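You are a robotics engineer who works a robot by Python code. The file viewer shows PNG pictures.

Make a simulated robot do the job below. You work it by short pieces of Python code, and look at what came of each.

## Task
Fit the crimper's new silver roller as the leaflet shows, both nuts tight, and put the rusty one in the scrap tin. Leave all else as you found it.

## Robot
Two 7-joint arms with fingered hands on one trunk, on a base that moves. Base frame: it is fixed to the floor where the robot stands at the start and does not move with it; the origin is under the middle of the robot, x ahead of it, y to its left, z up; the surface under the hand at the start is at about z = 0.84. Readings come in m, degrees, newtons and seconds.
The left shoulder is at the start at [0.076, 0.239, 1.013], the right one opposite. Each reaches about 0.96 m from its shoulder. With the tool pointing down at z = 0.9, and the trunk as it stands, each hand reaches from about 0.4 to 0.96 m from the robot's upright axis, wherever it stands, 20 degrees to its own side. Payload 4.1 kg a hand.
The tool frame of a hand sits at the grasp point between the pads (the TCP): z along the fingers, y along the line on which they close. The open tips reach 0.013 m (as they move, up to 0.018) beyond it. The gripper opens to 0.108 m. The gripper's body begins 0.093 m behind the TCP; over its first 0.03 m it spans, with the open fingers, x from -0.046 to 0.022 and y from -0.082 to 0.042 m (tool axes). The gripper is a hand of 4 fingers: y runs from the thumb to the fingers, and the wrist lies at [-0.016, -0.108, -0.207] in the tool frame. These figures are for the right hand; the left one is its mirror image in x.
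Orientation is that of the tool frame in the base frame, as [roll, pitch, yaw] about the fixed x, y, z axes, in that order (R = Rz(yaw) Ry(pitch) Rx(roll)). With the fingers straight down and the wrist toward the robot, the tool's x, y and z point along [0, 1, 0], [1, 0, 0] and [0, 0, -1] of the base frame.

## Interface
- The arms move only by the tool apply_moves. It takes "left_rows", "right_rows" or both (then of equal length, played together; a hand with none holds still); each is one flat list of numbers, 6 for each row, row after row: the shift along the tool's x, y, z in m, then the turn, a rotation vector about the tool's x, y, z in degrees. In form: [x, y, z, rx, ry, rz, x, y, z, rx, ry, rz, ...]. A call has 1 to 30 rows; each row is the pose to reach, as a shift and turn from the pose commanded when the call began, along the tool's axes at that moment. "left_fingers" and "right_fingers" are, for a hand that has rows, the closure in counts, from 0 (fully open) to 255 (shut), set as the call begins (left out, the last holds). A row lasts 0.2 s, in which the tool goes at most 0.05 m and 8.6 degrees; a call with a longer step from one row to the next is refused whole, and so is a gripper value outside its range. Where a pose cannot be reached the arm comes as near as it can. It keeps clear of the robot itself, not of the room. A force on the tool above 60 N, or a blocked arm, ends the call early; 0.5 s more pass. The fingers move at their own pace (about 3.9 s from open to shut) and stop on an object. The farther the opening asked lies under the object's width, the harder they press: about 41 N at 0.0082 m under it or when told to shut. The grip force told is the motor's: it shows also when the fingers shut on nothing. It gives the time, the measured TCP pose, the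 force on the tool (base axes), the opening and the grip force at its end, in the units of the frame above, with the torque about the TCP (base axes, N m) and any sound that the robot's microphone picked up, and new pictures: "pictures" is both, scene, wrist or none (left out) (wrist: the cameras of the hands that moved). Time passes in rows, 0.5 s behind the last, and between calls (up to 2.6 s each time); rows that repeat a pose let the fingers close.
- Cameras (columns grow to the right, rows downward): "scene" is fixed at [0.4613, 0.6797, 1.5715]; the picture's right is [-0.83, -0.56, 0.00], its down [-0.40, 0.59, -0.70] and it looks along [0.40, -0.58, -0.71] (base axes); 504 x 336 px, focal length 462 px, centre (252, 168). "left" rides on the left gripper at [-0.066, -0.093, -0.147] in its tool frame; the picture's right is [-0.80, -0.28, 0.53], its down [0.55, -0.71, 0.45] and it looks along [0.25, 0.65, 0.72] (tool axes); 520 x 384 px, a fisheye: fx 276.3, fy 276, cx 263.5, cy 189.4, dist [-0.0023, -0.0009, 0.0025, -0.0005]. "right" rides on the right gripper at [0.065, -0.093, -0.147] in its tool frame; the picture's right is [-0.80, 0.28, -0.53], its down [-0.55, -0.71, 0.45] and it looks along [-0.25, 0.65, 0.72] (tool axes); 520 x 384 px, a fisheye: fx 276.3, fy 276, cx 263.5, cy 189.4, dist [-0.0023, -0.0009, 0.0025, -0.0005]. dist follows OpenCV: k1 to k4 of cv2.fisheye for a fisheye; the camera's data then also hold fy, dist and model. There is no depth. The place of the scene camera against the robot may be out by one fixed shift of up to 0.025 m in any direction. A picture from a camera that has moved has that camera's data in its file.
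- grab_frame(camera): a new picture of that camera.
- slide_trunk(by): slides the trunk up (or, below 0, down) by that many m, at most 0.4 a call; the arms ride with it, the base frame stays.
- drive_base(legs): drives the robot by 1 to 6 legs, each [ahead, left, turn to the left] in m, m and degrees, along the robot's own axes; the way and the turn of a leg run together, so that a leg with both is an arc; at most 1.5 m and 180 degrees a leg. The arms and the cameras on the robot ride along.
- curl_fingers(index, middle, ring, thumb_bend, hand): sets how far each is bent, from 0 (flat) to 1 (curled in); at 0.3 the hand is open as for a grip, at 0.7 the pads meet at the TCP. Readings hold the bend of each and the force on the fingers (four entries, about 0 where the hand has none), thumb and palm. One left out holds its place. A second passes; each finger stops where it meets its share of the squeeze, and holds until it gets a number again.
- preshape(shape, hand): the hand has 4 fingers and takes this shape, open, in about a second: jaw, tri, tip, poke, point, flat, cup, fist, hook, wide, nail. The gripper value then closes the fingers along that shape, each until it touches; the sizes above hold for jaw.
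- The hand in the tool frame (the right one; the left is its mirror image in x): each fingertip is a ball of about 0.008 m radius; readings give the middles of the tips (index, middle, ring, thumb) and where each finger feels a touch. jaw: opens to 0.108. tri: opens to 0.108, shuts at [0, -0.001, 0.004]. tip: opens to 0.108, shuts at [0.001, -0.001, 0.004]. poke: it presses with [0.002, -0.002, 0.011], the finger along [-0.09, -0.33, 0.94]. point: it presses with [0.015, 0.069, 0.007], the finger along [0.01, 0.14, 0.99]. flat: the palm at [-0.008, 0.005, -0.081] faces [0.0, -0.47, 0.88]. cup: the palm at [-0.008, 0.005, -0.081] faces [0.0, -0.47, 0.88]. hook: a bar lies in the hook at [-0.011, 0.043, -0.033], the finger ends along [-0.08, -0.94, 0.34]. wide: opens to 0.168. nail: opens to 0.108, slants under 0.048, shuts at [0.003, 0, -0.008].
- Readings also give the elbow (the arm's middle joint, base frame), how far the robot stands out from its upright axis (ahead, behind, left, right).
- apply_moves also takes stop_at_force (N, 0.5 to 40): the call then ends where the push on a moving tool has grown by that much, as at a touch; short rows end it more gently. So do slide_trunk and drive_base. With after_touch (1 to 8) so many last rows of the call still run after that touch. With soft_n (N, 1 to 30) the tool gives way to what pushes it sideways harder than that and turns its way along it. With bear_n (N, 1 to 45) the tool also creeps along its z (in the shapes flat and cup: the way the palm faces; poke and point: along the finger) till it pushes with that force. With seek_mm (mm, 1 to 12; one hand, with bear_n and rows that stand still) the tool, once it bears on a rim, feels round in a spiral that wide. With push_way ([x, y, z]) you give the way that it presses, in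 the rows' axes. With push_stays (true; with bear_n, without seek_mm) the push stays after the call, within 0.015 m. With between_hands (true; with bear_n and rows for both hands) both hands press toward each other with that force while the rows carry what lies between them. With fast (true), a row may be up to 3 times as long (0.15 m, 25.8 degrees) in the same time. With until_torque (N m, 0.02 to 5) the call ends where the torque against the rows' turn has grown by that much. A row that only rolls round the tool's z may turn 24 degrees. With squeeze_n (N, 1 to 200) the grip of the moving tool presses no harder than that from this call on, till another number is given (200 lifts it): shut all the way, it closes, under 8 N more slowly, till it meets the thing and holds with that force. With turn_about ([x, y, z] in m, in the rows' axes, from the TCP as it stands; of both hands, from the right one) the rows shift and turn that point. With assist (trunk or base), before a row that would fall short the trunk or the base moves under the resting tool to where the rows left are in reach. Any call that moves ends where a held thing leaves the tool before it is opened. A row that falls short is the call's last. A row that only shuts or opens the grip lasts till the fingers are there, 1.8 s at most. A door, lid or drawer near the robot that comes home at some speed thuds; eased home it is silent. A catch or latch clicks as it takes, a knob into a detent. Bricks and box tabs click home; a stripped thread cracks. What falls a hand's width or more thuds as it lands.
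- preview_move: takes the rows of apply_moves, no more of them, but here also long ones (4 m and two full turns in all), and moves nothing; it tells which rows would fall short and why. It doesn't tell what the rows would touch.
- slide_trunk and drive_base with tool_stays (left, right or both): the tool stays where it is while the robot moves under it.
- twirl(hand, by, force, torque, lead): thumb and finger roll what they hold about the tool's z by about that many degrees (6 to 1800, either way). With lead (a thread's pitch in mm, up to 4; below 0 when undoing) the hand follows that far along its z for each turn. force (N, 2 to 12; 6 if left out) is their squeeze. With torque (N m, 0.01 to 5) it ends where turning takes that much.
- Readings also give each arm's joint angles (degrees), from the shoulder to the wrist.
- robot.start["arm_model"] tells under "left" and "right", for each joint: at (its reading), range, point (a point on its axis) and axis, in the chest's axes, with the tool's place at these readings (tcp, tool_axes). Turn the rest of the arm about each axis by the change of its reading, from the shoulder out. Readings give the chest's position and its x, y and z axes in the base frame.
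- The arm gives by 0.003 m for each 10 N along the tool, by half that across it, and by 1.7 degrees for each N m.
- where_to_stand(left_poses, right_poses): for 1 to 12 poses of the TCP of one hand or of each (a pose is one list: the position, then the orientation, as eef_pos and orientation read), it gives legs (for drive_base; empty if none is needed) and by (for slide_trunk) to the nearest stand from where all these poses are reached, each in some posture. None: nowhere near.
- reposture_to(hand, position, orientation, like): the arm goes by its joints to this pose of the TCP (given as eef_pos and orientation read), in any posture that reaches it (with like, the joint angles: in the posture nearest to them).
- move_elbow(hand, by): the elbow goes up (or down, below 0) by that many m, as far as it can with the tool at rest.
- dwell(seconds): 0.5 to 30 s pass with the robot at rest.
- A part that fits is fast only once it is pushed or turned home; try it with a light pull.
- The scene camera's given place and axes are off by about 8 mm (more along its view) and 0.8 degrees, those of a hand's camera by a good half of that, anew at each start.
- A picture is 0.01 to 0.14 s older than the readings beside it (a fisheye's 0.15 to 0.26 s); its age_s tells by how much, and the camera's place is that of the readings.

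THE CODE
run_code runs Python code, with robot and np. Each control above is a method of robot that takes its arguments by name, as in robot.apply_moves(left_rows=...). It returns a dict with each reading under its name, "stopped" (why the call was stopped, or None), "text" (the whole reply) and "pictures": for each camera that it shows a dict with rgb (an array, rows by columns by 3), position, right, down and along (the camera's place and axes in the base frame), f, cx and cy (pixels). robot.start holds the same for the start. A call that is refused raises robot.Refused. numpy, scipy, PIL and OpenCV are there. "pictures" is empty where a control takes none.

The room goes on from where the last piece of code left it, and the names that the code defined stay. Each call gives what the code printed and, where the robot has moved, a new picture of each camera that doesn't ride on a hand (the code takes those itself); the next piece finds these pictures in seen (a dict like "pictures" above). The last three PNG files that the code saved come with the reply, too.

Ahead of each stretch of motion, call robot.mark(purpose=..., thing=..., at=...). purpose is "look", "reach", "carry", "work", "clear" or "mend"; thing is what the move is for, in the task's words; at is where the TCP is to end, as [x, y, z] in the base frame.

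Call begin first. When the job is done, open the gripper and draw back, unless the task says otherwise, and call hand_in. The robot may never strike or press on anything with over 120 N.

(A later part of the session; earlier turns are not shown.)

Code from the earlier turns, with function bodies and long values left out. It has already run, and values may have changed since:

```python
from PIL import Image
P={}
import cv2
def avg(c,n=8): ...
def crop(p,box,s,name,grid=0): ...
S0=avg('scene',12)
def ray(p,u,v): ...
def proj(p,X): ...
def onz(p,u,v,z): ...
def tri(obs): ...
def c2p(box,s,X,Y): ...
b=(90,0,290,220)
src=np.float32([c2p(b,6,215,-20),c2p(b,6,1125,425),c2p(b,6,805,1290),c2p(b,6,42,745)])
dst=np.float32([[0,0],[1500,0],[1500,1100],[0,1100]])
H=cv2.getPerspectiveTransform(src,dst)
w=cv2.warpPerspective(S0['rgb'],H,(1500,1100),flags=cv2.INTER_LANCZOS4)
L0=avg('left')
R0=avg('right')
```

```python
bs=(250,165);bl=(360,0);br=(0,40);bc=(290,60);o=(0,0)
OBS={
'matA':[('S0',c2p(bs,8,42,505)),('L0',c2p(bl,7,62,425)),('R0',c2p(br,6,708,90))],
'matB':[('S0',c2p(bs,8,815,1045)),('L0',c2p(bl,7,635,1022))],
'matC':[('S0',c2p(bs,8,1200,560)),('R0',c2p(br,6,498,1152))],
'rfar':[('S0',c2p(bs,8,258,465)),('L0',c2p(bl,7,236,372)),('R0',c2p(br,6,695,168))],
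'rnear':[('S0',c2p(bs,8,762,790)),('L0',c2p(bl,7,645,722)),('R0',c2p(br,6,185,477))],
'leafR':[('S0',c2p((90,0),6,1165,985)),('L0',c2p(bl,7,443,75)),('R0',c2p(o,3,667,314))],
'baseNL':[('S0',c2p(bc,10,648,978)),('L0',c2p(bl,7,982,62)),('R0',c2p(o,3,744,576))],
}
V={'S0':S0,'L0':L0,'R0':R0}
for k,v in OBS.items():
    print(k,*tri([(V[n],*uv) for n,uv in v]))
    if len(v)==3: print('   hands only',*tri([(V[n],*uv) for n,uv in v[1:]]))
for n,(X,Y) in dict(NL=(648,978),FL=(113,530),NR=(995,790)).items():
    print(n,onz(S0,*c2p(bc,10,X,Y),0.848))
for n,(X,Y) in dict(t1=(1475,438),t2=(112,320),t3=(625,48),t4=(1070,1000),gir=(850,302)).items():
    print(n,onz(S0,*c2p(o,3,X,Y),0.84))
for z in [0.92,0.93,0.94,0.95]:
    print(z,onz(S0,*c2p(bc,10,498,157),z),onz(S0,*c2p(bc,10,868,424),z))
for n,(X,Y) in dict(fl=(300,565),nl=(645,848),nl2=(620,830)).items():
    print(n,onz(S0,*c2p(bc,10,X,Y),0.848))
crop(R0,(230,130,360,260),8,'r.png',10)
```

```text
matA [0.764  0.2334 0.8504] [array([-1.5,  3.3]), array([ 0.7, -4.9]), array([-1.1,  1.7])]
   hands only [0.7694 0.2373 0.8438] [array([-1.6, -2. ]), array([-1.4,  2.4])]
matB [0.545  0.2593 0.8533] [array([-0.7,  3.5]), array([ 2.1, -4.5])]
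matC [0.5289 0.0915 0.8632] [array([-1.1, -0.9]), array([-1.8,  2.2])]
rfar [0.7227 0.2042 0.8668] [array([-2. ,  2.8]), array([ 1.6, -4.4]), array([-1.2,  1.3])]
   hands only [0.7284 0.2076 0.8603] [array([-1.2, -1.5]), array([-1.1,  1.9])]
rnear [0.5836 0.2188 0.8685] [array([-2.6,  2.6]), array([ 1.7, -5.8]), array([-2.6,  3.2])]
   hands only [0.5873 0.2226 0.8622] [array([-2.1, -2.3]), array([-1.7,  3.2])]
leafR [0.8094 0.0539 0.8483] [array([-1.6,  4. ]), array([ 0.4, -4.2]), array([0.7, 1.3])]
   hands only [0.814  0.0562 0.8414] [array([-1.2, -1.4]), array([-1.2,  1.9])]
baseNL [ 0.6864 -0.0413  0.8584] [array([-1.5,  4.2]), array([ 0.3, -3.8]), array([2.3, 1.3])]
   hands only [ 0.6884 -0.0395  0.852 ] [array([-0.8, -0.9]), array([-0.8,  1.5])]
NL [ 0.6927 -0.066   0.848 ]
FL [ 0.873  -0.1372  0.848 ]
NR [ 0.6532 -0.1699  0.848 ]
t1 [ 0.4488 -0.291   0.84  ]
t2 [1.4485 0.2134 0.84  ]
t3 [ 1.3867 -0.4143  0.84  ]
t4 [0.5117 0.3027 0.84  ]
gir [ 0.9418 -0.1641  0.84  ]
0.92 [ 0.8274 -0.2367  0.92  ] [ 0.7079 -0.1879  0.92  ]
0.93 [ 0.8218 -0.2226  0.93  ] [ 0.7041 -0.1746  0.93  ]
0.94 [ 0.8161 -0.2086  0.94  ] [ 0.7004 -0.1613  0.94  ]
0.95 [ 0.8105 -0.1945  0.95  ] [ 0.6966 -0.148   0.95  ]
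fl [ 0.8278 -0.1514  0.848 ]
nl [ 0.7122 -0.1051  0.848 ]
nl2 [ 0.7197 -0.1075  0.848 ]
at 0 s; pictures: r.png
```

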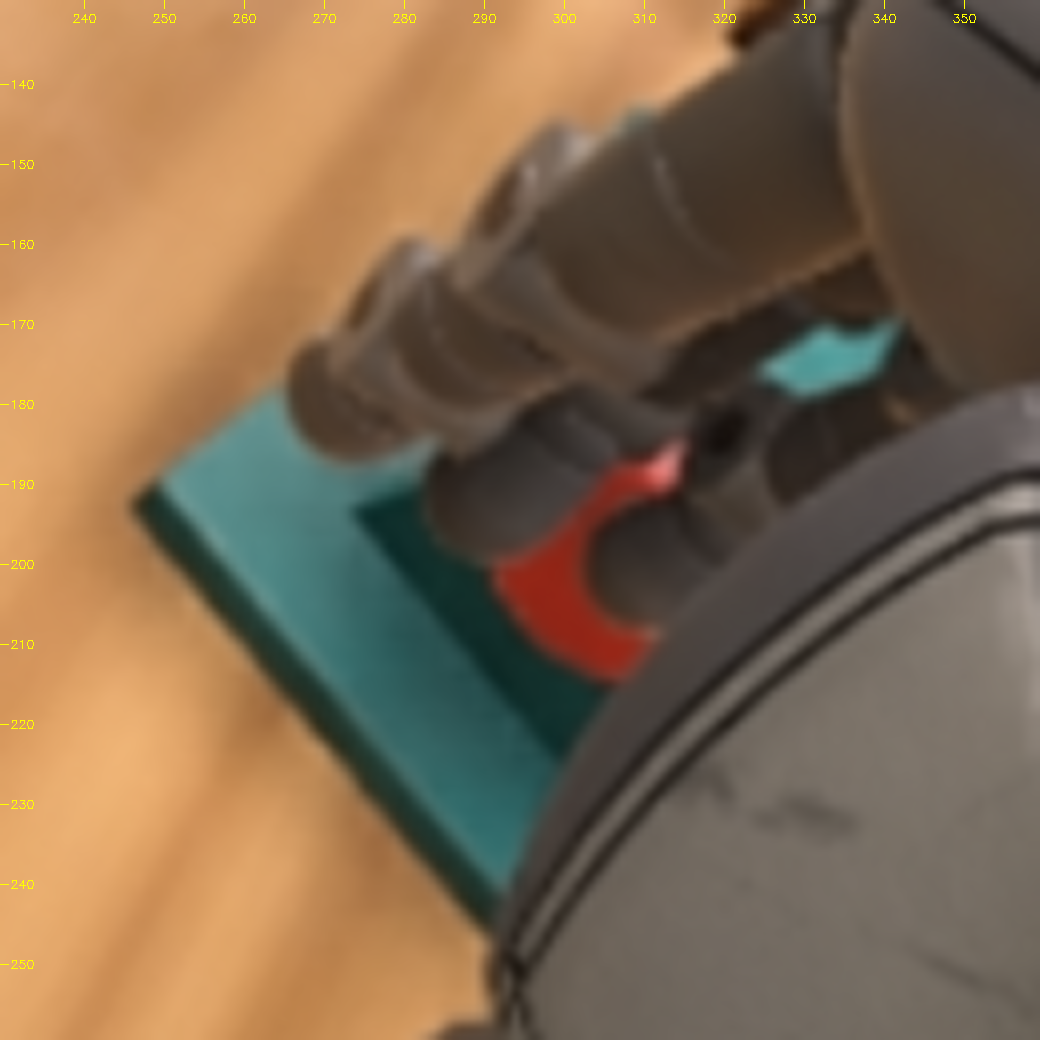

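```python
from scipy.spatial.transform import Rotation as Rot
def pose(r,h):
    return np.array(r[h+'_eef_pos'],float), Rot.from_euler('xyz',r[h+'_orientation'],degrees=True).as_matrix()
st=robot.start
def cropm(p,box,s,name,pts=[],rad=[],lines=[],grid=10,gain=1.0):
    q=dict(p); q['rgb']=255*(np.clip(np.asarray(p['rgb'],np.float32),0,255)/255)**(1/gain)
    a=crop(q,box,s,name,grid)
    f=lambda uv:(int(round((uv[0]-box[0]+.5)*s)),int(round((uv[1]-box[1]+.5)*s)))
    for i,X in enumerate(pts):
        c=f(proj(p,X)); cv2.drawMarker(a,c,(0,255,0),cv2.MARKER_CROSS,8,1)
        if len(rad):
            d=np.asarray(X)-p['position']; D=np.linalg.norm(d); d/=D
            e1=np.cross(d,[0.3,0.1,1]);e1/=np.linalg.norm(e1);e2=np.cross(d,e1)
            for t in np.linspace(0,2*np.pi,40):
                cv2.circle(a,f(proj(p,X+rad[i]*(np.cos(t)*e1+np.sin(t)*e2))),1,(0,255,0),-1)
    for Ln in lines:
        for X in Ln: cv2.circle(a,f(proj(p,X)),1,(255,0,255),-1)
    Image.fromarray(a).save(name); return a
pr,Rr=pose(st,'right'); pl,Rl=pose(st,'left')
tr=[pr+Rr@t for t in np.array(st['right_fingertips'])]; tl=[pl+Rl@t for t in np.array(st['left_fingertips'])]
cropm(S0,(380,80,490,170),10,'s.png',tr,[.008]*4)
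cropm(R0,(210,150,340,370),6,'r.png',tr,[.008]*4,gain=1.3)
cropm(L0,(180,150,320,380),6,'l.png',tl,[.008]*4,gain=1.3)
for p,(t,R) in [(R0,(pr,Rr)),(L0,(pl,Rl))]:
    print(R.T@(p['position']-t),R.T@p['right'],R.T@p['down'],R.T@p['along'])
print(st['right_eef_pos'],st['right_orientation'])
print(robot.grab_frame(camera='right').keys())
```

```text
[ 0.0652 -0.0933 -0.1476] [-0.7982  0.2849 -0.5309] [-0.5496 -0.7052  0.4481] [-0.2467  0.6493  0.7193]
[-0.0676 -0.0918 -0.1473] [-0.7972 -0.2835  0.5331] [ 0.55   -0.7052  0.4474] [0.2492 0.6499 0.718 ]
[0.5613, -0.0318, 0.9726] [-180.0, 0.1, 90.0]
dict_keys(['stopped', 'text', 'taken', 'pictures'])
at 0 s; pictures: s.png, r.png, l.png
```

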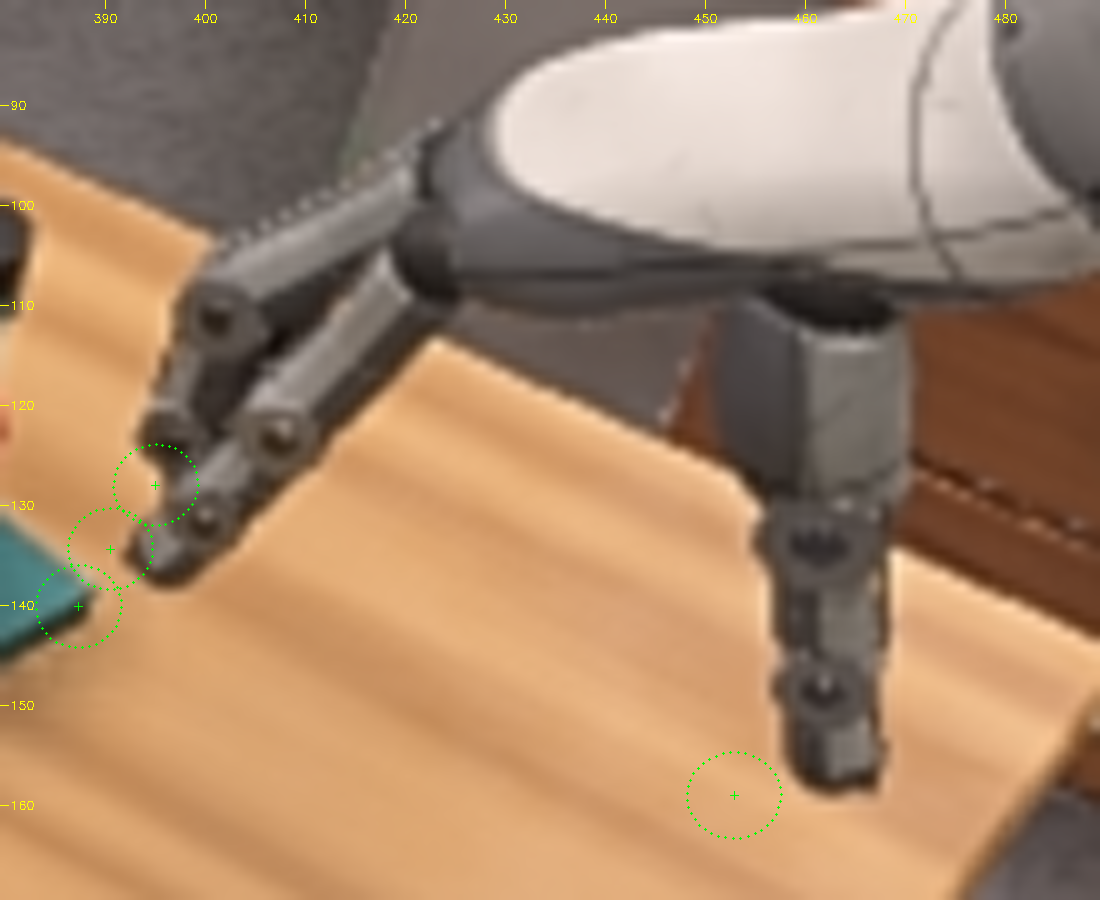

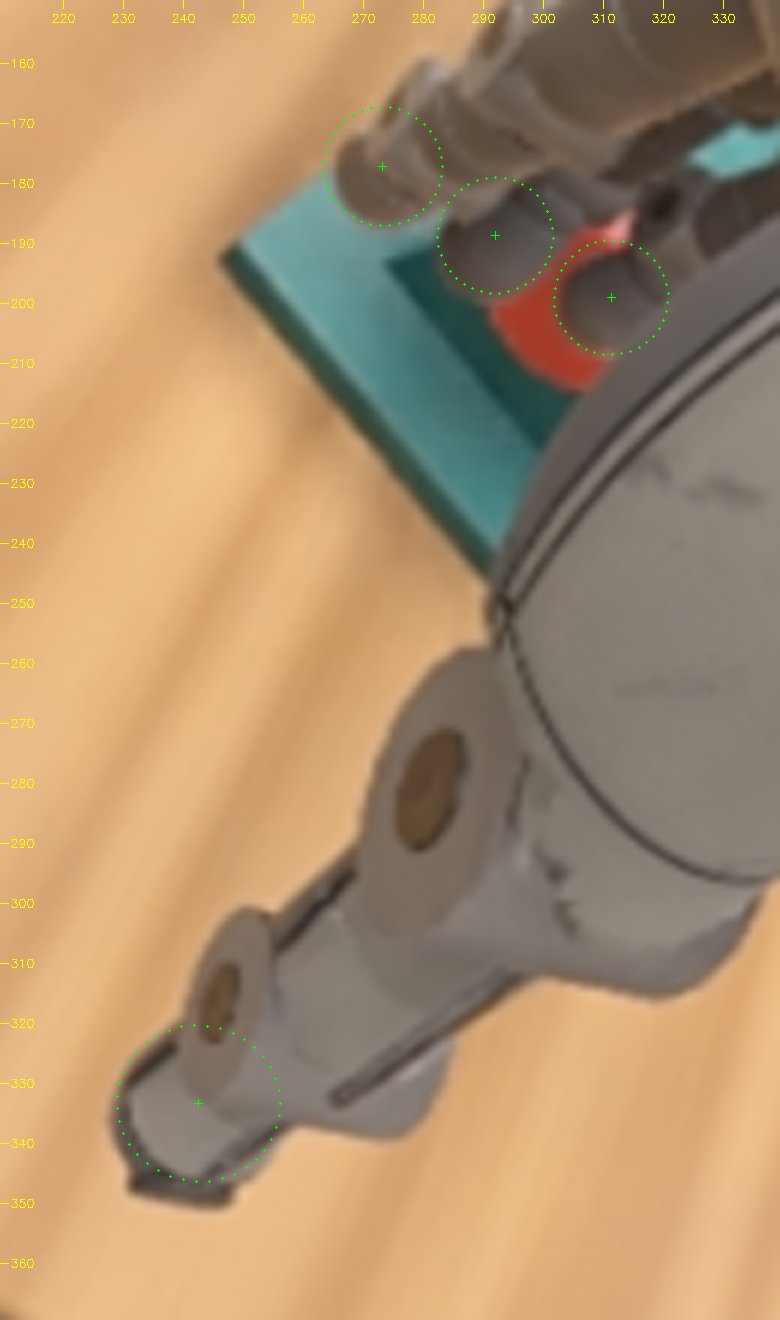

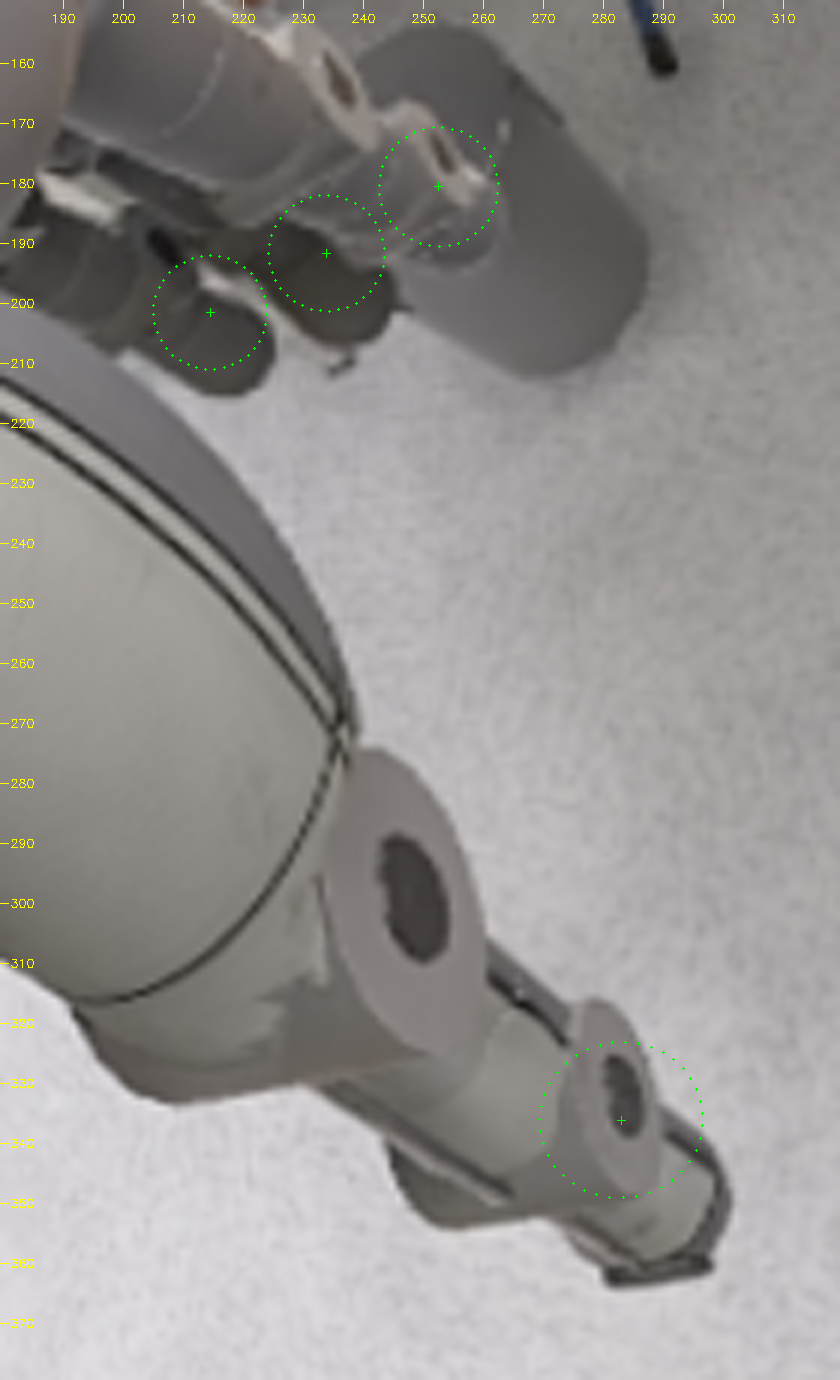

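```python
from scipy.optimize import least_squares
print(P['left']['position'],L0['position'],P['right']['position'],R0['position'], robot.grab_frame(camera='right')['taken'])
FIX=[]
for X,uv in zip(tr,[(388,170),(497,240),(615,298),(192,1108)]): FIX.append(('R0',X,c2p((210,150),6,*uv),1.2))
for X,uv in zip(tl,[(447,208),(338,287),(218,340),(648,1190)]): FIX.append(('L0',X,c2p((180,150),6,*uv),1.5))
for X,uv in zip([tr[0],tr[3]],[(170,548),(832,748)]): FIX.append(('S0',X,c2p((380,80),10,*uv),0.8))
def corr(p,c):
    q=dict(p); M=np.stack([p['right'],p['down'],p['along']],1)
    U,_,Vt=np.linalg.svd(M); M=U@Vt
    q['position']=p['position']+M@c[:3]; M2=M@Rot.from_rotvec(c[3:6]).as_matrix()
    q['right'],q['down'],q['along']=M2.T; return q
CAL={k:np.zeros(6) for k in 'SLR'}
def bundle0():
    keys=list(OBS); X0=np.concatenate([tri([(V[n],*uv) for n,uv in OBS[k]])[0] for k in keys])
    def res(x):
        cal={k:x[6*i:6*i+6] for i,k in enumerate('SLR')}; W={n:corr(V[n],cal[n[0]]) for n in V}; r=[]
        X=dict(zip(keys,x[18:].reshape(-1,3)))
        for k in keys:
            for n,uv in OBS[k]: r+=list((proj(W[n],X[k])-uv)/0.5)
        for n,Xf,uv,s in FIX: r+=list((proj(W[n],Xf)-uv)/s)
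        r+=list(cal['S'][:3]/.015)+list(cal['S'][3:]/.012)
        for k in 'LR': r+=list(cal[k][:3]/.004)+list(cal[k][3:]/.007)
        r+=[(X['matA'][2]-X['matB'][2])/.0003,(X['matA'][2]-X['matC'][2])/.0003,(X['rfar'][2]-X['rnear'][2])/.0003]
        return np.array(r)
    s=least_squares(res,np.r_[np.zeros(18),X0]); 
    for i,k in enumerate('SLR'): CAL[k]=s.x[6*i:6*i+6]; print(k,CAL[k])
    print(s.cost,len(s.fun))
    return dict(zip(keys,s.x[18:].reshape(-1,3)))
XP=bundle0()
for k in XP: print(k,XP[k])
Sc=corr(S0,CAL['S']);Rc=corr(R0,CAL['R'])
zb=XP['baseNL'][2]
for n,(X,Y) in dict(NL=(648,978),FL=(113,530),NR=(995,790),fl=(300,565),nl=(645,848),nl2=(620,830)).items(): print(n,onz(Sc,*c2p(bc,10,X,Y),zb))
for z in [0.93,0.94,0.95]:
    print(z,onz(Sc,*c2p(bc,10,498,157),z),onz(Sc,*c2p(bc,10,868,424),z))
for n,(X,Y) in dict(t1=(1475,438),t2=(112,320),t3=(625,48),t4=(1070,1000),gir=(850,302),leafL=(678,641),leafFar=(292,372)).items():
    print(n,onz(Sc,*c2p(o,3,X,Y),0.84))
for z in [1.05,1.08,1.1,1.12,1.14]: print('leaftop',onz(Sc,*c2p(o,3,833,212),z))
print('giraffe feet',onz(Rc,*c2p(o,3,857,306),.84),onz(Rc,*c2p(o,3,968,402),.84))
for z in [1.1,1.15,1.2]: print('ghead',ray(Rc,*c2p(o,3,1315,205)),ray(Rc,*c2p(o,3,1335,90)))
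```

```text
[0.398  0.397  1.1307] [0.398  0.397  1.1307] [0.468  0.0337 1.1201] [0.468  0.0337 1.1201] 
S [-0.0154 -0.0008  0.0056 -0.014   0.0003 -0.0034]
L [-0.0009 -0.0025  0.0068  0.006  -0.0061  0.0004]
R [-0.0005 -0.0002  0.0012 -0.      0.0012 -0.0084]
11.149790479629178 79
matA [0.7741 0.2394 0.8413]
matB [0.5557 0.2628 0.8413]
matC [0.5368 0.0947 0.8413]
rfar [0.732  0.2099 0.8586]
rnear [0.5916 0.2243 0.8587]
leafR [0.8211 0.0571 0.8381]
baseNL [ 0.6977 -0.0417  0.8454]
NL [ 0.6991 -0.0425  0.8454]
FL [ 0.8754 -0.1095  0.8454]
NR [ 0.6601 -0.1443  0.8454]
fl [ 0.8313 -0.1239  0.8454]
nl [ 0.7181 -0.0804  0.8454]
nl2 [ 0.7255 -0.0826  0.8454]
0.93 [ 0.8238 -0.1884  0.93  ] [ 0.7095 -0.1439  0.93  ]
0.94 [ 0.8183 -0.1747  0.94  ] [ 0.7059 -0.1309  0.94  ]
0.95 [ 0.8129 -0.161   0.95  ] [ 0.7022 -0.1179  0.95  ]
t1 [ 0.4591 -0.2618  0.84  ]
t2 [1.4337 0.239  0.84  ]
t3 [ 1.3679 -0.3657  0.84  ]
t4 [0.5199 0.319  0.84  ]
gir [ 0.9408 -0.1319  0.84  ]
leafL [0.8428 0.2423 0.84  ]
leafFar [1.2605 0.1994 0.84  ]
leaftop [0.8659 0.0298 1.05  ]
leaftop [0.8433 0.0677 1.08  ]
leaftop [0.8283 0.093  1.1   ]
leaftop [0.8133 0.1183 1.12  ]
leaftop [0.7982 0.1436 1.14  ]
giraffe feet [ 0.9471 -0.0344  0.84  ] [ 0.9405 -0.134   0.84  ]
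ghead [ 0.912  -0.409  -0.0325] [ 0.9405 -0.3318  0.0739]
ghead [ 0.912  -0.409  -0.0325] [ 0.9405 -0.3318  0.0739]
ghead [ 0.912  -0.409  -0.0325] [ 0.9405 -0.3318  0.0739]
at 0 s; pictures: none, as the robot has not moved
```

```python
from scipy.spatial.transform import Slerp
from scipy.interpolate import PchipInterpolator
def Rd(h):
    h=np.radians(h); return np.array([[-np.sin(h),np.cos(h),0],[np.cos(h),np.sin(h),0],[0,0,-1.]])
last=robot.start
LOG=[]
def cur(): return pose(last,'right')
def torows(poses,base=None):
    p0,R0_=base or cur(); rows=[]
    for p,R in poses:
        rows+=list(R0_.T@(np.asarray(p)-p0))+list(Rot.from_matrix(R0_.T@R).as_rotvec(degrees=True))
    return [float(x) for x in rows]
def path(wps,step=0.03,ang=6.5,blend=0.03,base=None,nmin=2):
    p0,R0_=base or cur(); Ps=[p0]+[np.asarray(w[0],float) for w in wps]; Rs=[R0_]+[w[1] for w in wps]
    n=len(Ps); cost=[max(np.linalg.norm(Ps[i+1]-Ps[i])/step,np.degrees(Rot.from_matrix(Rs[i].T@Rs[i+1]).magnitude())/ang,1e-3) for i in range(n-1)]
    T=np.r_[0,np.cumsum(cost)]; sl=Slerp(T,Rot.from_matrix(Rs)); Ps=np.array(Ps)
    lin=lambda t:np.array([np.interp(t,T,Ps[:,k]) for k in range(3)])
    def at(t):
        for i in range(1,n-1):
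            a=min(.5,blend/max(np.linalg.norm(Ps[i]-Ps[i-1]),1e-6))*cost[i-1]; b=min(.5,blend/max(np.linalg.norm(Ps[i+1]-Ps[i]),1e-6))*cost[i]
            if T[i]-a<t<T[i]+b:
                s=(t-T[i]+a)/(a+b); return (1-s)**2*lin(T[i]-a)+2*s*(1-s)*Ps[i]+s*s*lin(T[i]+b)
        return lin(t)
    N=max(nmin,int(np.ceil(T[-1]+1.8)))
    v=np.array([min(1,(i+1)/2.8,(N-i)/2.8) for i in range(N)]); ts=np.minimum(np.cumsum(v)/v.sum()*T[-1],T[-1])
    return [(at(t),sl(t).as_matrix()) for t in ts]
def show(r,full=False):
    global last
    if 'right_eef_pos' in r: last=r
    LOG.append(r)
    skip=('left_','chest','stands','trunk travel','robot x')
    print('\n'.join(l for l in r['text'].split('\n') if full or not l.startswith(skip)))
    return r
def go(wps,step=0.03,ang=6.5,blend=0.03,hold=0,nmin=2,**kw):
    ps=path(wps,step,ang,blend,nmin=nmin); ps+= [ps[-1]]*hold
    return show(robot.apply_moves(right_rows=torows(ps),**kw))
C=np.array([0.7678,-0.1269,0]); hc=-20.8
U=np.array([np.cos(np.radians(hc)),np.sin(np.radians(hc)),0]); Vv=np.array([-U[1],U[0],0]); Z=np.array([0,0,1.])
for name,p,h in [('farnut69',[.816,-.168,.99],69),('farnut55',[.816,-.168,.99],55),('farnut45',[.816,-.168,.99],45),('farnut35',[.816,-.168,.99],35),('nearnut',[.704,-.126,.99],45),('cap',[.768,-.127,.99],69),('rusty',[.768,-.127,.87],69),('silver',[.662,.217,.86],84),('silver up',[.662,.217,.95],84),('nutdown',[.62,-.18,.85],45),('capdown',[.58,-.08,.85],69),('brassdown',[.65,.0,.85],69)]:
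    r=robot.preview_move(right_rows=torows([(np.array(p),Rd(h))])); print(name,r['text'])
print(r.keys())
```

```text
farnut69 right hand would fall short: row 1 (row 1: joint 7 at its end (1 is at the shoulder); short by 0.133 m and 32.0 degrees; another posture of the arm reaches the last pose; with assist the robot looks for a place from which the rows are in reach)
right fingertips at the last pose, as now bent (base frame): [[0.828, -0.109, 0.987], [0.846, -0.115, 0.987], [0.863, -0.121, 0.991], [0.799, -0.229, 0.989]]
farnut55 right hand would fall short: row 1 (row 1: joint 7 at its end (1 is at the shoulder); short by 0.11 m and 21.0 degrees; another posture of the arm reaches the last pose; with assist the robot looks for a place from which the rows are in reach)
right fingertips at the last pose, as now bent (base frame): [[0.842, -0.114, 0.987], [0.858, -0.124, 0.987], [0.873, -0.135, 0.991], [0.785, -0.223, 0.989]]
farnut45 right hand would fall short: row 1 (row 1: joint 7 at its end (1 is at the shoulder); short by 0.088 m and 15.0 degrees; another posture of the arm reaches the last pose; with assist the robot looks for a place from which the rows are in reach)
right fingertips at the last pose, as now bent (base frame): [[0.851, -0.12, 0.987], [0.866, -0.132, 0.987], [0.878, -0.145, 0.991], [0.777, -0.217, 0.989]]
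farnut35 right hand would fall short: row 1 (row 1: joint 7 at its end (1 is at the shoulder); short by 0.062 m and 8.0 degrees; another posture of the arm reaches the last pose; with assist the robot looks for a place from which the rows are in reach)
right fingertips at the last pose, as now bent (base frame): [[0.86, -0.127, 0.987], [0.871, -0.142, 0.987], [0.882, -0.157, 0.991], [0.769, -0.21, 0.989]]
nearnut right hand would fall short: row 1 (row 1: joint 7 at its end (1 is at the shoulder); short by 0.026 m and 7.0 degrees; another posture of the arm reaches the last pose; with assist the robot looks for a place from which the rows are in reach)
right fingertips at the last pose, as now bent (base frame): [[0.739, -0.078, 0.987], [0.754, -0.091, 0.987], [0.766, -0.103, 0.991], [0.665, -0.175, 0.989]]
cap right hand would fall short: row 1 (row 1: joint 7 at its end (1 is at the shoulder); short by 0.095 m and 29.0 degrees; another posture of the arm reaches the last pose; with assist the robot looks for a place from which the rows are in reach)
right fingertips at the last pose, as now bent (base frame): [[0.78, -0.068, 0.987], [0.798, -0.074, 0.987], [0.815, -0.08, 0.991], [0.751, -0.188, 0.989]]
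rusty right hand would fall short: row 1 (row 1: joint 7 at its end (1 is at the shoulder); short by 0.102 m and 28.0 degrees; another posture of the arm reaches the last pose; with assist the robot looks for a place from which the rows are in reach)
right fingertips at the last pose, as now bent (base frame): [[0.78, -0.068, 0.867], [0.798, -0.074, 0.867], [0.815, -0.08, 0.871], [0.751, -0.188, 0.869]]
silver right hand would fall short: row 1 (row 1: joint 7 at its end (1 is at the shoulder); short by 0.091 m and 26.0 degrees; another posture of the arm reaches the last pose; with assist the robot looks for a place from which the rows are in reach)
right fingertips at the last pose, as now bent (base frame): [[0.658, 0.277, 0.858], [0.677, 0.276, 0.858], [0.695, 0.275, 0.862], [0.661, 0.154, 0.86]]
silver up right hand would fall short: row 1 (row 1: joint 7 at its end (1 is at the shoulder); short by 0.087 m and 27.0 degrees; another posture of the arm reaches the last pose; with assist the robot looks for a place from which the rows are in reach)
right fingertips at the last pose, as now bent (base frame): [[0.658, 0.277, 0.948], [0.677, 0.276, 0.948], [0.695, 0.274, 0.952], [0.661, 0.154, 0.95]]
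nutdown right hand would fall short: row 1 (row 1: joint 7 at its end (1 is at the shoulder); short by 0.015 m and 3.0 degrees; another posture of the arm reaches the last pose; with assist the robot looks for a place from which the rows are in reach)
right fingertips at the last pose, as now bent (base frame): [[0.655, -0.132, 0.847], [0.67, -0.144, 0.847], [0.682, -0.157, 0.851], [0.581, -0.229, 0.849]]
capdown right hand would fall short: row 1 (row 1: joint 7 at its end (1 is at the shoulder); short by 0.029 m and 15.0 degrees; another posture of the arm reaches the last pose; with assist the robot looks for a place from which the rows are in reach)
right fingertips at the last pose, as now bent (base frame): [[0.592, -0.021, 0.847], [0.61, -0.027, 0.847], [0.627, -0.033, 0.851], [0.563, -0.141, 0.849]]
brassdown right hand would fall short: row 1 (row 1: joint 7 at its end (1 is at the shoulder); short by 0.037 m and 17.0 degrees; another posture of the arm reaches the last pose; with assist the robot looks for a place from which the rows are in reach)
right fingertips at the last pose, as now bent (base frame): [[0.662, 0.059, 0.848], [0.68, 0.053, 0.848], [0.697, 0.047, 0.852], [0.633, -0.061, 0.849]]
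dict_keys(['stopped', 'text', 'right hand would fall short', 'right fingertips at the last pose, as now bent (base frame)', 'pictures'])
at 0 s; pictures: scene
```

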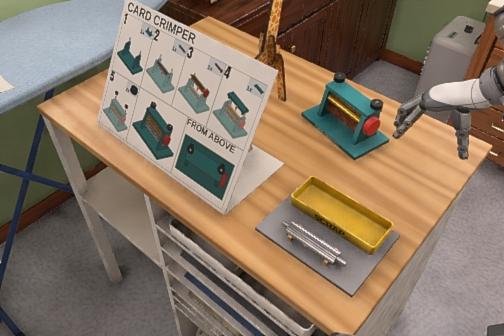

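```python
AM=robot.start['arm_model']
def fk(h,q,chest=None,all=False):
    m=AM[h]; Rm=np.eye(3); t=np.zeros(3); pts=[]
    for i in range(7):
        a=np.array(m['axis'][i]); a/=np.linalg.norm(a); p=np.array(m['point'][i]); pts.append(Rm@p+t)
        Ri=Rot.from_rotvec(a*np.radians(q[i]-m['at'][i])).as_matrix()
        t=t+Rm@(p-Ri@p); Rm=Rm@Ri
    cp=np.array(st['chest position']) if chest is None else np.array(chest); Ca=np.array(st['chest axes']).T
    p=cp+Ca@(Rm@np.array(m['tcp'])+t); R=Ca@Rm@np.array(m['tool_axes']).T
    if all: return p,R,[cp+Ca@x for x in pts]
    return p,R
print(fk('right',AM['right']['at']))
def ik(h,p,R,q0,chest=None,w=0.002):
    rg=np.array(AM[h]['range']); mid=rg.mean(1); hw=(rg[:,1]-rg[:,0])/2
    def f(q):
        a,b=fk(h,q,chest); return np.r_[(a-p)*5,Rot.from_matrix(b.T@R).as_rotvec(),w*((q-mid)/hw)**3*5,w*(q-q0)/100]
    s=least_squares(f,np.clip(q0,rg[:,0]+3,rg[:,1]-3),bounds=(rg[:,0]+2,rg[:,1]-2))
    a,b,pts=fk(h,s.x,chest,True)
    return s.x,np.linalg.norm(a-p),np.degrees(Rot.from_matrix(b.T@R).magnitude()),pts[3]
KP=[('farnut69',[.816,-.168,.99],69),('farnut45',[.816,-.168,.99],45),('farnut45lo',[.816,-.168,.94],45),('nearnut',[.704,-.126,.99],45),('cap',[.768,-.127,.99],69),('rusty',[.768,-.127,.87],69),('silver',[.662,.217,.86],84),('silver up',[.662,.217,.95],84),('nutdown',[.62,-.18,.85],45),('capdown',[.58,-.08,.85],69),('brassdown',[.65,.0,.85],69)]
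for dz in [0,0.15,0.25]:
  print('--- flipped',dz)
  for name,p,h in KP:
    q,e,a,el=ik('right',np.array(p),Rd(h),np.array([96.9,47.8,-60.6,80,72,-80,20.]),np.array(st['chest position'])+[0,0,dz]); print(name,q.round(0),round(e,4),round(a,1),el)
for dz in [0,0.25]:
  print('--- other way',dz)
  for name,p,h in KP[4:]:
    q,e,a,el=ik('right',np.array(p),Rd(h-180),np.array([96.9,47.8,-60.6,80,-107,95,20.]),np.array(st['chest position'])+[0,0,dz]); print(name,q.round(0),round(e,4),round(a,1),el)
print(robot.where_to_stand(right_poses=[list(p)+list(Rot.from_matrix(Rd(h)).as_euler('xyz',degrees=True)) for n,p,h in KP])['text'])
```

```text
(array([ 0.5576, -0.0335,  0.9747]), array([[-0.0003,  1.    ,  0.0025],
       [ 1.    ,  0.0003,  0.0003],
       [ 0.0003,  0.0025, -1.    ]]))
--- flipped 0
farnut69 [ 94.  35. -50.  37. 103. -86. -44.] 0.0 0.0 [ 0.4614 -0.3054  1.1083]
farnut45 [ 91.  45. -59.  63.  95. -71.  -7.] 0.0 0.0 [ 0.4429 -0.3736  1.0987]
farnut45lo [ 86.  45. -59.  67.  92. -68.  -6.] 0.0 0.0 [ 0.4423 -0.3857  1.0676]
nearnut [ 91.  58. -64.  98.  93. -65.  17.] 0.0 0.0 [ 0.3992 -0.4472  1.1164]
cap [ 90.  44. -55.  65. 106. -78. -27.] 0.0 0.0 [ 0.445  -0.3696  1.0962]
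rusty [ 78.  43. -54.  73.  99. -70. -27.] 0.0 0.0 [ 0.4426 -0.389   1.0201]
silver [ 90.  13. -63.  68.  94. -62. -14.] 0.0 0.0 [ 0.4712 -0.173   1.0301]
silver up [ 98.  13. -59.  63.  99. -69. -15.] 0.0 0.0 [ 0.4662 -0.1621  1.0842]
nutdown [ 68.  69. -61. 121.  77. -57.  25.] 0.0 0.0 [ 0.3349 -0.5311  1.0326]
capdown [ 73.  59. -61. 121.  87. -58.   8.] 0.0 0.0 [ 0.3839 -0.4828  1.0249]
brassdown [ 79.  44. -64. 103.  86. -59.   5.] 0.0 0.0 [ 0.4404 -0.394   1.0203]
--- flipped 0.15
farnut69 [ 79.  36. -50.  51.  98. -75. -42.] 0.0 0.0 [ 0.458  -0.3467  1.1595]
farnut45 [ 76.  44. -58.  71.  85. -62.  -5.] 0.0 0.0 [ 0.4391 -0.3951  1.1546]
farnut45lo [ 71.  42. -57.  70.  82. -59.  -6.] 0.0 0.0 [ 0.4364 -0.3932  1.1228]
nearnut [ 74.  55. -65. 103.  77. -57.  21.] 0.0 0.0 [ 0.4011 -0.461   1.1708]
cap [ 76.  43. -54.  73.  97. -69. -27.] 0.0 0.0 [ 0.4412 -0.39    1.1513]
rusty [ 66.  37. -53.  70.  90. -63. -32.] 0.0 0.0 [ 0.4325 -0.3792  1.0771]
silver [ 79.   8. -69.  64.  87. -54. -19.] 0.0 0.0 [ 0.4595 -0.1657  1.0927]
silver up [ 85.  11. -66.  68.  90. -59. -15.] 0.0 0.0 [ 0.4694 -0.1739  1.1444]
nutdown [ 50.  61. -61. 117.  58. -52.  24.] 0.0 0.0 [ 0.3248 -0.5221  1.0719]
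capdown [ 56.  52. -64. 117.  69. -53.   5.] 0.0 0.0 [ 0.3692 -0.475   1.0636]
brassdown [ 64.  38. -66.  99.  72. -53.   2.] 0.0 0.0 [ 0.4253 -0.3856  1.0627]
--- flipped 0.25
farnut69 [ 71.  32. -47.  49.  93. -70. -47.] 0.0 0.0 [ 0.4537 -0.3353  1.2012]
farnut45 [ 67.  39. -56.  69.  79. -57.  -8.] 0.0 0.0 [ 0.4329 -0.3869  1.1913]
farnut45lo [ 64.  36. -55.  65.  76. -54. -11.] 0.0 0.0 [ 0.4289 -0.3758  1.161 ]
nearnut [ 63.  51. -64. 101.  67. -53.  20.] 0.0 0.0 [ 0.3949 -0.4558  1.1974]
cap [ 67.  39. -53.  72.  91. -64. -31.] 0.0 0.0 [ 0.4343 -0.3827  1.1892]
rusty [ 59.  30. -50.  61.  86. -60. -41.] 0.0 0.0 [ 0.4232 -0.3492  1.121 ]
silver [ 72.   1. -71.  52.  86. -48. -29.] 0.0 0.0 [ 0.4373 -0.1373  1.1422]
silver up [ 78.   7. -69.  63.  86. -53. -20.] 0.0 0.0 [ 0.4578 -0.1639  1.1872]
nutdown [ 40.  53. -60. 108.  50. -47.  19.] 0.0 0.0 [ 0.3076 -0.5013  1.0993]
capdown [ 46.  46. -64. 109.  62. -50.  -1.] 0.0 0.0 [ 0.3475 -0.4569  1.093 ]
brassdown [ 55.  32. -65.  91.  66. -50.  -5.] 0.0 0.0 [ 0.4036 -0.3657  1.0943]
--- other way 0
cap [ 113.   13. -145.   10.  -48.  113.  -66.] 0.0138 5.6 [ 0.4515 -0.1511  1.144 ]
rusty [  99.    9.  -78.    4. -115.  113.  -63.] 0.007 2.5 [ 0.4601 -0.1307  1.0751]
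silver [ 112.  -18. -145.    4.  -35.  107.  -50.] 0.0341 11.3 [0.382  0.0192 1.0556]
silver up [ 119.  -15. -145.    4.  -32.  112.  -54.] 0.0385 12.5 [0.3778 0.0163 1.1042]
nutdown [ 108.   37. -119.   64.  -57.  105.  -11.] 0.0 0.0 [ 0.4468 -0.2967  1.1671]
capdown [ 115.   28. -117.   74.  -60.   99.  -17.] 0.0 0.0 [ 0.4418 -0.2289  1.1951]
brassdown [ 110.   11. -117.   40.  -60.  109.  -31.] 0.0 0.0 [ 0.4496 -0.1281  1.1298]
--- other way 0.25
cap [  87.    6.  -33.    7. -162.  107.  -59.] 0.0082 2.7 [ 0.4646 -0.1427  1.2627]
rusty [  78.    4.  -34.    7. -162.   96.  -54.] 0.018 6.0 [ 0.4569 -0.1466  1.1994]
silver [  82.  -21.  -33.   11. -162.   94.  -42.] 0.0459 15.1 [0.3825 0.0011 1.191 ]
silver up [  92.  -21.  -28.    8. -162.  101.  -45.] 0.0372 12.5 [0.3825 0.0155 1.2439]
nutdown [  82.   26. -109.   49.  -75.   95.  -10.] 0.0 0.0 [ 0.4688 -0.2804  1.2244]
capdown [  87.   17. -111.   60.  -80.   92.  -12.] 0.0 0.0 [ 0.4735 -0.2155  1.2427]
brassdown [ 81.  -5. -97.  14. -95. 102. -35.] 0.0001 0.0 [ 0.4305 -0.0858  1.1757]
legs: [[0.15, 0.0, 0.0]]
by: 0.0
at 0 s; pictures: scene
```

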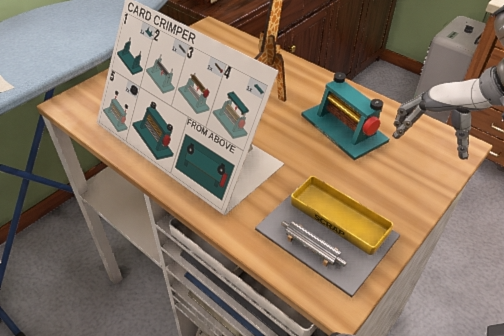

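```python
q0=np.array(AM['right']['at'])
for pt,h in [([.76,-.19,1.04],40),([.70,-.19,1.04],30)]:
    q1,e,a,el=ik('right',np.array(pt),Rd(h),np.array([96.9,47.8,-60.6,80,72,-80,20.])); print(q1,e,a,el)
    for s in np.linspace(0,1,11):
        p,R,pts=fk('right',q0+(q1-q0)*s,all=True)
        hp=np.array([p+R@np.array(x) for x in [(0.025,.078,.012),(-.05,.078,.012),(0,-.07,.012),(.09,-.1,-.15),(-.05,.04,-.1)]])
        print(round(s,1),p,R[:,2],'wrist',pts[5],'min',hp.min(0),'max',hp.max(0))
```

```text
[ 94.3662  56.461  -63.2053  79.9906  97.5589 -70.9457   6.5783] 1.301373943165476e-06 0.0012076563717374324 [ 0.4038 -0.4317  1.1358]
0.0 [ 0.5576 -0.0335  0.9747] [ 0.0025  0.0003 -1.    ] wrist [ 0.4488 -0.0497  1.1813] min [ 0.4572 -0.0835  0.9625] max [0.6356 0.0565 1.1245]
0.1 [0.4988 0.0416 0.9994] [-0.2956  0.3979 -0.8685] wrist [ 0.4556 -0.0603  1.2057] min [ 0.4287 -0.0423  0.9457] max [0.5716 0.0726 1.1954]
0.2 [0.4596 0.102  1.0779] [-0.4906  0.7273 -0.48  ] wrist [ 0.4699 -0.0737  1.2321] min [0.3986 0.001  0.9932] max [0.5244 0.138  1.2675]
0.3 [0.4665 0.1318 1.1899] [-0.4451  0.8941  0.0499] wrist [ 0.4915 -0.0909  1.2574] min [ 0.4255 -0.0022  1.0981] max [0.5487 0.1741 1.316 ]
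0.4 [0.528  0.1208 1.2987] [-0.1319  0.8481  0.5132] wrist [ 0.5195 -0.1123  1.2785] min [ 0.492  -0.0581  1.2029] max [0.617  0.1726 1.3628]
0.5 [0.6294 0.0707 1.3666] [0.3407 0.615  0.7111] wrist [ 0.5517 -0.1374  1.2929] min [ 0.5455 -0.1133  1.2857] max [0.67   0.1464 1.4194]
0.6 [ 0.7395 -0.0044  1.3707] [0.7782 0.2934 0.5553] wrist [ 0.5855 -0.1654  1.299 ] min [ 0.625  -0.1549  1.2451] max [0.7598 0.0796 1.3971]
0.7 [ 0.8233 -0.0831  1.312 ] [0.9936 0.0121 0.1127] wrist [ 0.6182 -0.1948  1.2963] min [ 0.6864 -0.1773  1.1981] max [ 0.8367 -0.0032  1.369 ]
0.8 [ 0.856  -0.1452  1.214 ] [ 0.8944 -0.1311 -0.4276] wrist [ 0.6473 -0.2235  1.2854] min [ 0.6627 -0.2111  1.1723] max [ 0.9057 -0.0658  1.3111]
0.9 [ 0.8309 -0.18    1.1123] [ 0.5177 -0.1152 -0.8478] wrist [ 0.6707 -0.2498  1.2681] min [ 0.6386 -0.2354  1.0845] max [ 0.914  -0.1055  1.2305]
1.0 [ 0.76 -0.19  1.04] [ 0.  0. -1.] wrist [ 0.6875 -0.272   1.2469] min [ 0.6255 -0.235   1.028 ] max [ 0.8519 -0.1207  1.19  ]
[ 96.4696  65.7532 -68.4272  99.4762  92.4086 -68.0317  28.7447] 9.649258263058026e-07 0.0008022378823781356 [ 0.3638 -0.4751  1.1548]
0.0 [ 0.5576 -0.0335  0.9747] [ 0.0025  0.0003 -1.    ] wrist [ 0.4488 -0.0497  1.1813] min [ 0.4572 -0.0835  0.9625] max [0.6356 0.0565 1.1245]
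0.1 [0.4936 0.0349 0.9946] [-0.2837  0.3949 -0.8738] wrist [ 0.4474 -0.0636  1.2019] min [ 0.4235 -0.0498  0.9416] max [0.5671 0.0641 1.1902]
0.2 [0.4452 0.0903 1.0632] [-0.4761  0.7218 -0.5024] wrist [ 0.4528 -0.0789  1.2247] min [ 0.385  -0.013   0.9786] max [0.5104 0.1224 1.2548]
0.3 [0.4382 0.1206 1.1631] [-0.4336  0.9011  0.0012] wrist [ 0.465  -0.0963  1.2472] min [ 0.4004 -0.0038  1.0705] max [0.5262 0.1582 1.2951]
0.4 [0.4825 0.1181 1.2628] [-0.1251  0.8908  0.4369] wrist [ 0.4835 -0.1159  1.2667] min [ 0.438  -0.0535  1.177 ] max [0.5821 0.1657 1.3303]
0.5 [0.5673 0.0831 1.3288] [0.343  0.7088 0.6164] wrist [ 0.5068 -0.1379  1.2809] min [ 0.4781 -0.1011  1.2605] max [0.621  0.1506 1.3835]
0.6 [0.6653 0.0239 1.34  ] [0.7758 0.4315 0.4605] wrist [ 0.5326 -0.1618  1.2884] min [ 0.5476 -0.1362  1.2227] max [0.6982 0.1023 1.3661]
0.7 [ 0.7448 -0.0453  1.2948] [0.9859 0.1629 0.0384] wrist [ 0.5585 -0.1869  1.2881] min [ 0.6149 -0.1547  1.1863] max [0.7683 0.0364 1.3554]
0.8 [ 0.7807 -0.1096  1.2106] [ 0.8832 -0.0106 -0.4689] wrist [ 0.5822 -0.2122  1.2803] min [ 0.5895 -0.1731  1.1716] max [ 0.8286 -0.0286  1.3124]
0.9 [ 0.7635 -0.1588  1.1161] [ 0.5084 -0.0557 -0.8593] wrist [ 0.6013 -0.2364  1.266 ] min [ 0.5715 -0.2099  1.0835] max [ 0.8477 -0.086   1.2348]
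1.0 [ 0.7  -0.19  1.04] [ 0.  0. -1.] wrist [ 0.6144 -0.2581  1.2469] min [ 0.5684 -0.225   1.028 ] max [ 0.7926 -0.1293  1.19  ]
at 0 s; pictures: none, as the robot has not moved
```

```python
def eul(R): return [float(x) for x in Rot.from_matrix(R).as_euler('xyz',degrees=True)]
RD={}
def snap(name,c='right',n=6):
    V[name]=avg(c,n); RD[name]=last; return V[name]
robot.mark(purpose='reach',thing='far nut',at=[0.816,-0.168,0.945])
show(robot.preshape(shape='tip',hand='right'))
show(robot.slide_trunk(by=0.12),True)
snap('R1'); snap('L1','left'); snap('S1','scene')
pt=np.array([.69,-.19,1.06]); 
q1,e,a,el=ik('right',pt,Rd(35),np.array([85,47.8,-60.6,80,72,-80,20.]),np.array(last['chest position'])); print(q1,el)
try:
    show(robot.reposture_to(hand='right',position=[float(x) for x in pt],orientation=eul(Rd(35)),like=[float(x) for x in q1]),True)
    snap('R2'); snap('S2','scene'); crop(V['R2'],(0,0,520,384),3,'r2.png',20)
except robot.Refused as ex: print('REFUSED',ex)
crop(V['R1'],(0,0,520,384),3,'r1.png',20);
```

```text
t: 0.9
right_eef_pos: [0.5614, -0.0314, 0.9728]
right_orientation: [-180.0, 0.1, 90.0]
right_wrist_force: [1.2, -0.3, 0.2]
right_ft_torque: [0.0, 0.0, -0.01]
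right_grip_width: 0.1
right_grasp_force: 0.0
right_shape: tip
right_bend: [0.31, 0.9, 0.93, 0.31]
right_finger forces: [0.0, 0.1, 0.0, 0.1, 0.0, 0.1]
right_fingertips: [[0.0, 0.0607, 0.0029], [-0.01, -0.0043, -0.0453], [-0.0279, -0.0076, -0.0572], [-0.0075, -0.0612, 0.0021]]
right_joint angles: [96.9, 47.7, -60.6, 106.5, -107.7, 95.6, -103.0]
right_elbow: [0.4333, -0.3793, 1.1404]
t: 3.1
left_eef_pos: [0.4907, 0.4647, 1.1027]
left_orientation: [-179.8, 0.1, 90.0]
left_wrist_force: [0.5, -0.8, -0.1]
left_ft_torque: [0.0, -0.02, 0.0]
left_grip_width: 0.1075
left_grasp_force: 0.0
left_shape: jaw
left_bend: [0.3, 0.3, 0.3, 0.3]
left_finger forces: [0.0, 0.0, 0.0, 0.0, 0.1, 0.0]
left_fingertips: [[-0.009, 0.0604, 0.0046], [0.0098, 0.062, 0.0041], [0.0282, 0.0621, 0.0003], [0.0071, -0.0608, 0.0022]]
left_joint angles: [15.0, 81.7, 22.0, 129.6, 81.8, -95.5, 39.9]
left_elbow: [0.1429, 0.615, 1.1033]
right_eef_pos: [0.5625, -0.0318, 1.0926]
right_orientation: [-179.9, 0.1, 90.0]
right_wrist_force: [0.3, -0.4, -0.1]
right_ft_torque: [0.02, -0.02, 0.01]
right_grip_width: 0.1
right_grasp_force: 0.0
right_shape: tip
right_bend: [0.31, 0.93, 0.95, 0.31]
right_finger forces: [0.0, 0.0, 0.1, 0.0, 0.0, 0.0]
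right_fingertips: [[0.0, 0.0607, 0.0029], [-0.01, -0.0044, -0.0515], [-0.0281, -0.0079, -0.0598], [-0.0075, -0.0612, 0.0021]]
right_joint angles: [96.9, 47.8, -60.6, 106.7, -107.7, 95.5, -103.0]
right_elbow: [0.4323, -0.3793, 1.2602]
trunk travel left (down, up): [-0.639, 0.301]
robot x, y, heading: [-0.0015, -0.0001, 0.1]
stands out: [0.632, 0.289, 0.696, 0.444]
chest position: [0.0029, 0.0029, 1.1307]
chest axes: [[1.0, 0.0, -0.0038], [0.0, 1.0, -0.0016], [0.0038, 0.0016, 1.0]]
[ 83.4131  66.4666 -65.4448 106.8901  84.7194 -61.7562  27.3742] [ 0.3622 -0.497   1.2123]
t: 12.2
left_eef_pos: [0.4904, 0.4645, 1.1028]
left_orientation: [-179.9, 0.1, 90.0]
left_wrist_force: [0.8, 0.3, -0.9]
left_ft_torque: [-0.01, 0.01, -0.01]
left_grip_width: 0.1075
left_grasp_force: 0.1
left_shape: jaw
left_bend: [0.3, 0.3, 0.3, 0.3]
left_finger forces: [0.1, 0.1, 0.1, 0.1, 0.1, 0.1]
left_fingertips: [[-0.009, 0.0604, 0.0046], [0.0098, 0.062, 0.0041], [0.0282, 0.0621, 0.0003], [0.0071, -0.0608, 0.0022]]
left_joint angles: [14.8, 81.5, 22.2, 129.6, 81.7, -95.6, 39.8]
left_elbow: [0.1429, 0.615, 1.1033]
right_eef_pos: [0.6904, -0.1898, 1.0583]
right_orientation: [-180.0, 0.1, 125.1]
right_wrist_force: [1.0, 0.5, 0.1]
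right_ft_torque: [0.0, 0.02, 0.01]
right_grip_width: 0.0999
right_grasp_force: 0.0
right_shape: tip
right_bend: [0.31, 0.93, 0.95, 0.31]
right_finger forces: [0.0, 0.1, 0.0, 0.0, 0.0, 0.0]
right_fingertips: [[-0.0005, 0.0606, 0.0031], [-0.01, -0.0044, -0.0515], [-0.0281, -0.0079, -0.0598], [-0.0075, -0.0612, 0.0021]]
right_joint angles: [82.5, 66.7, -64.2, 108.0, 84.0, -62.3, 27.9]
right_elbow: [0.359, -0.5008, 1.2105]
trunk travel left (down, up): [-0.639, 0.301]
robot x, y, heading: [-0.0015, -0.0001, 0.1]
stands out: [0.752, 0.289, 0.695, 0.569]
chest position: [0.0045, 0.0005, 1.1326]
chest axes: [[1.0, 0.0, -0.0035], [0.0, 1.0, -0.0008], [0.0035, 0.0008, 1.0]]
at 15 s; pictures: scene, r2.png, r1.png
```

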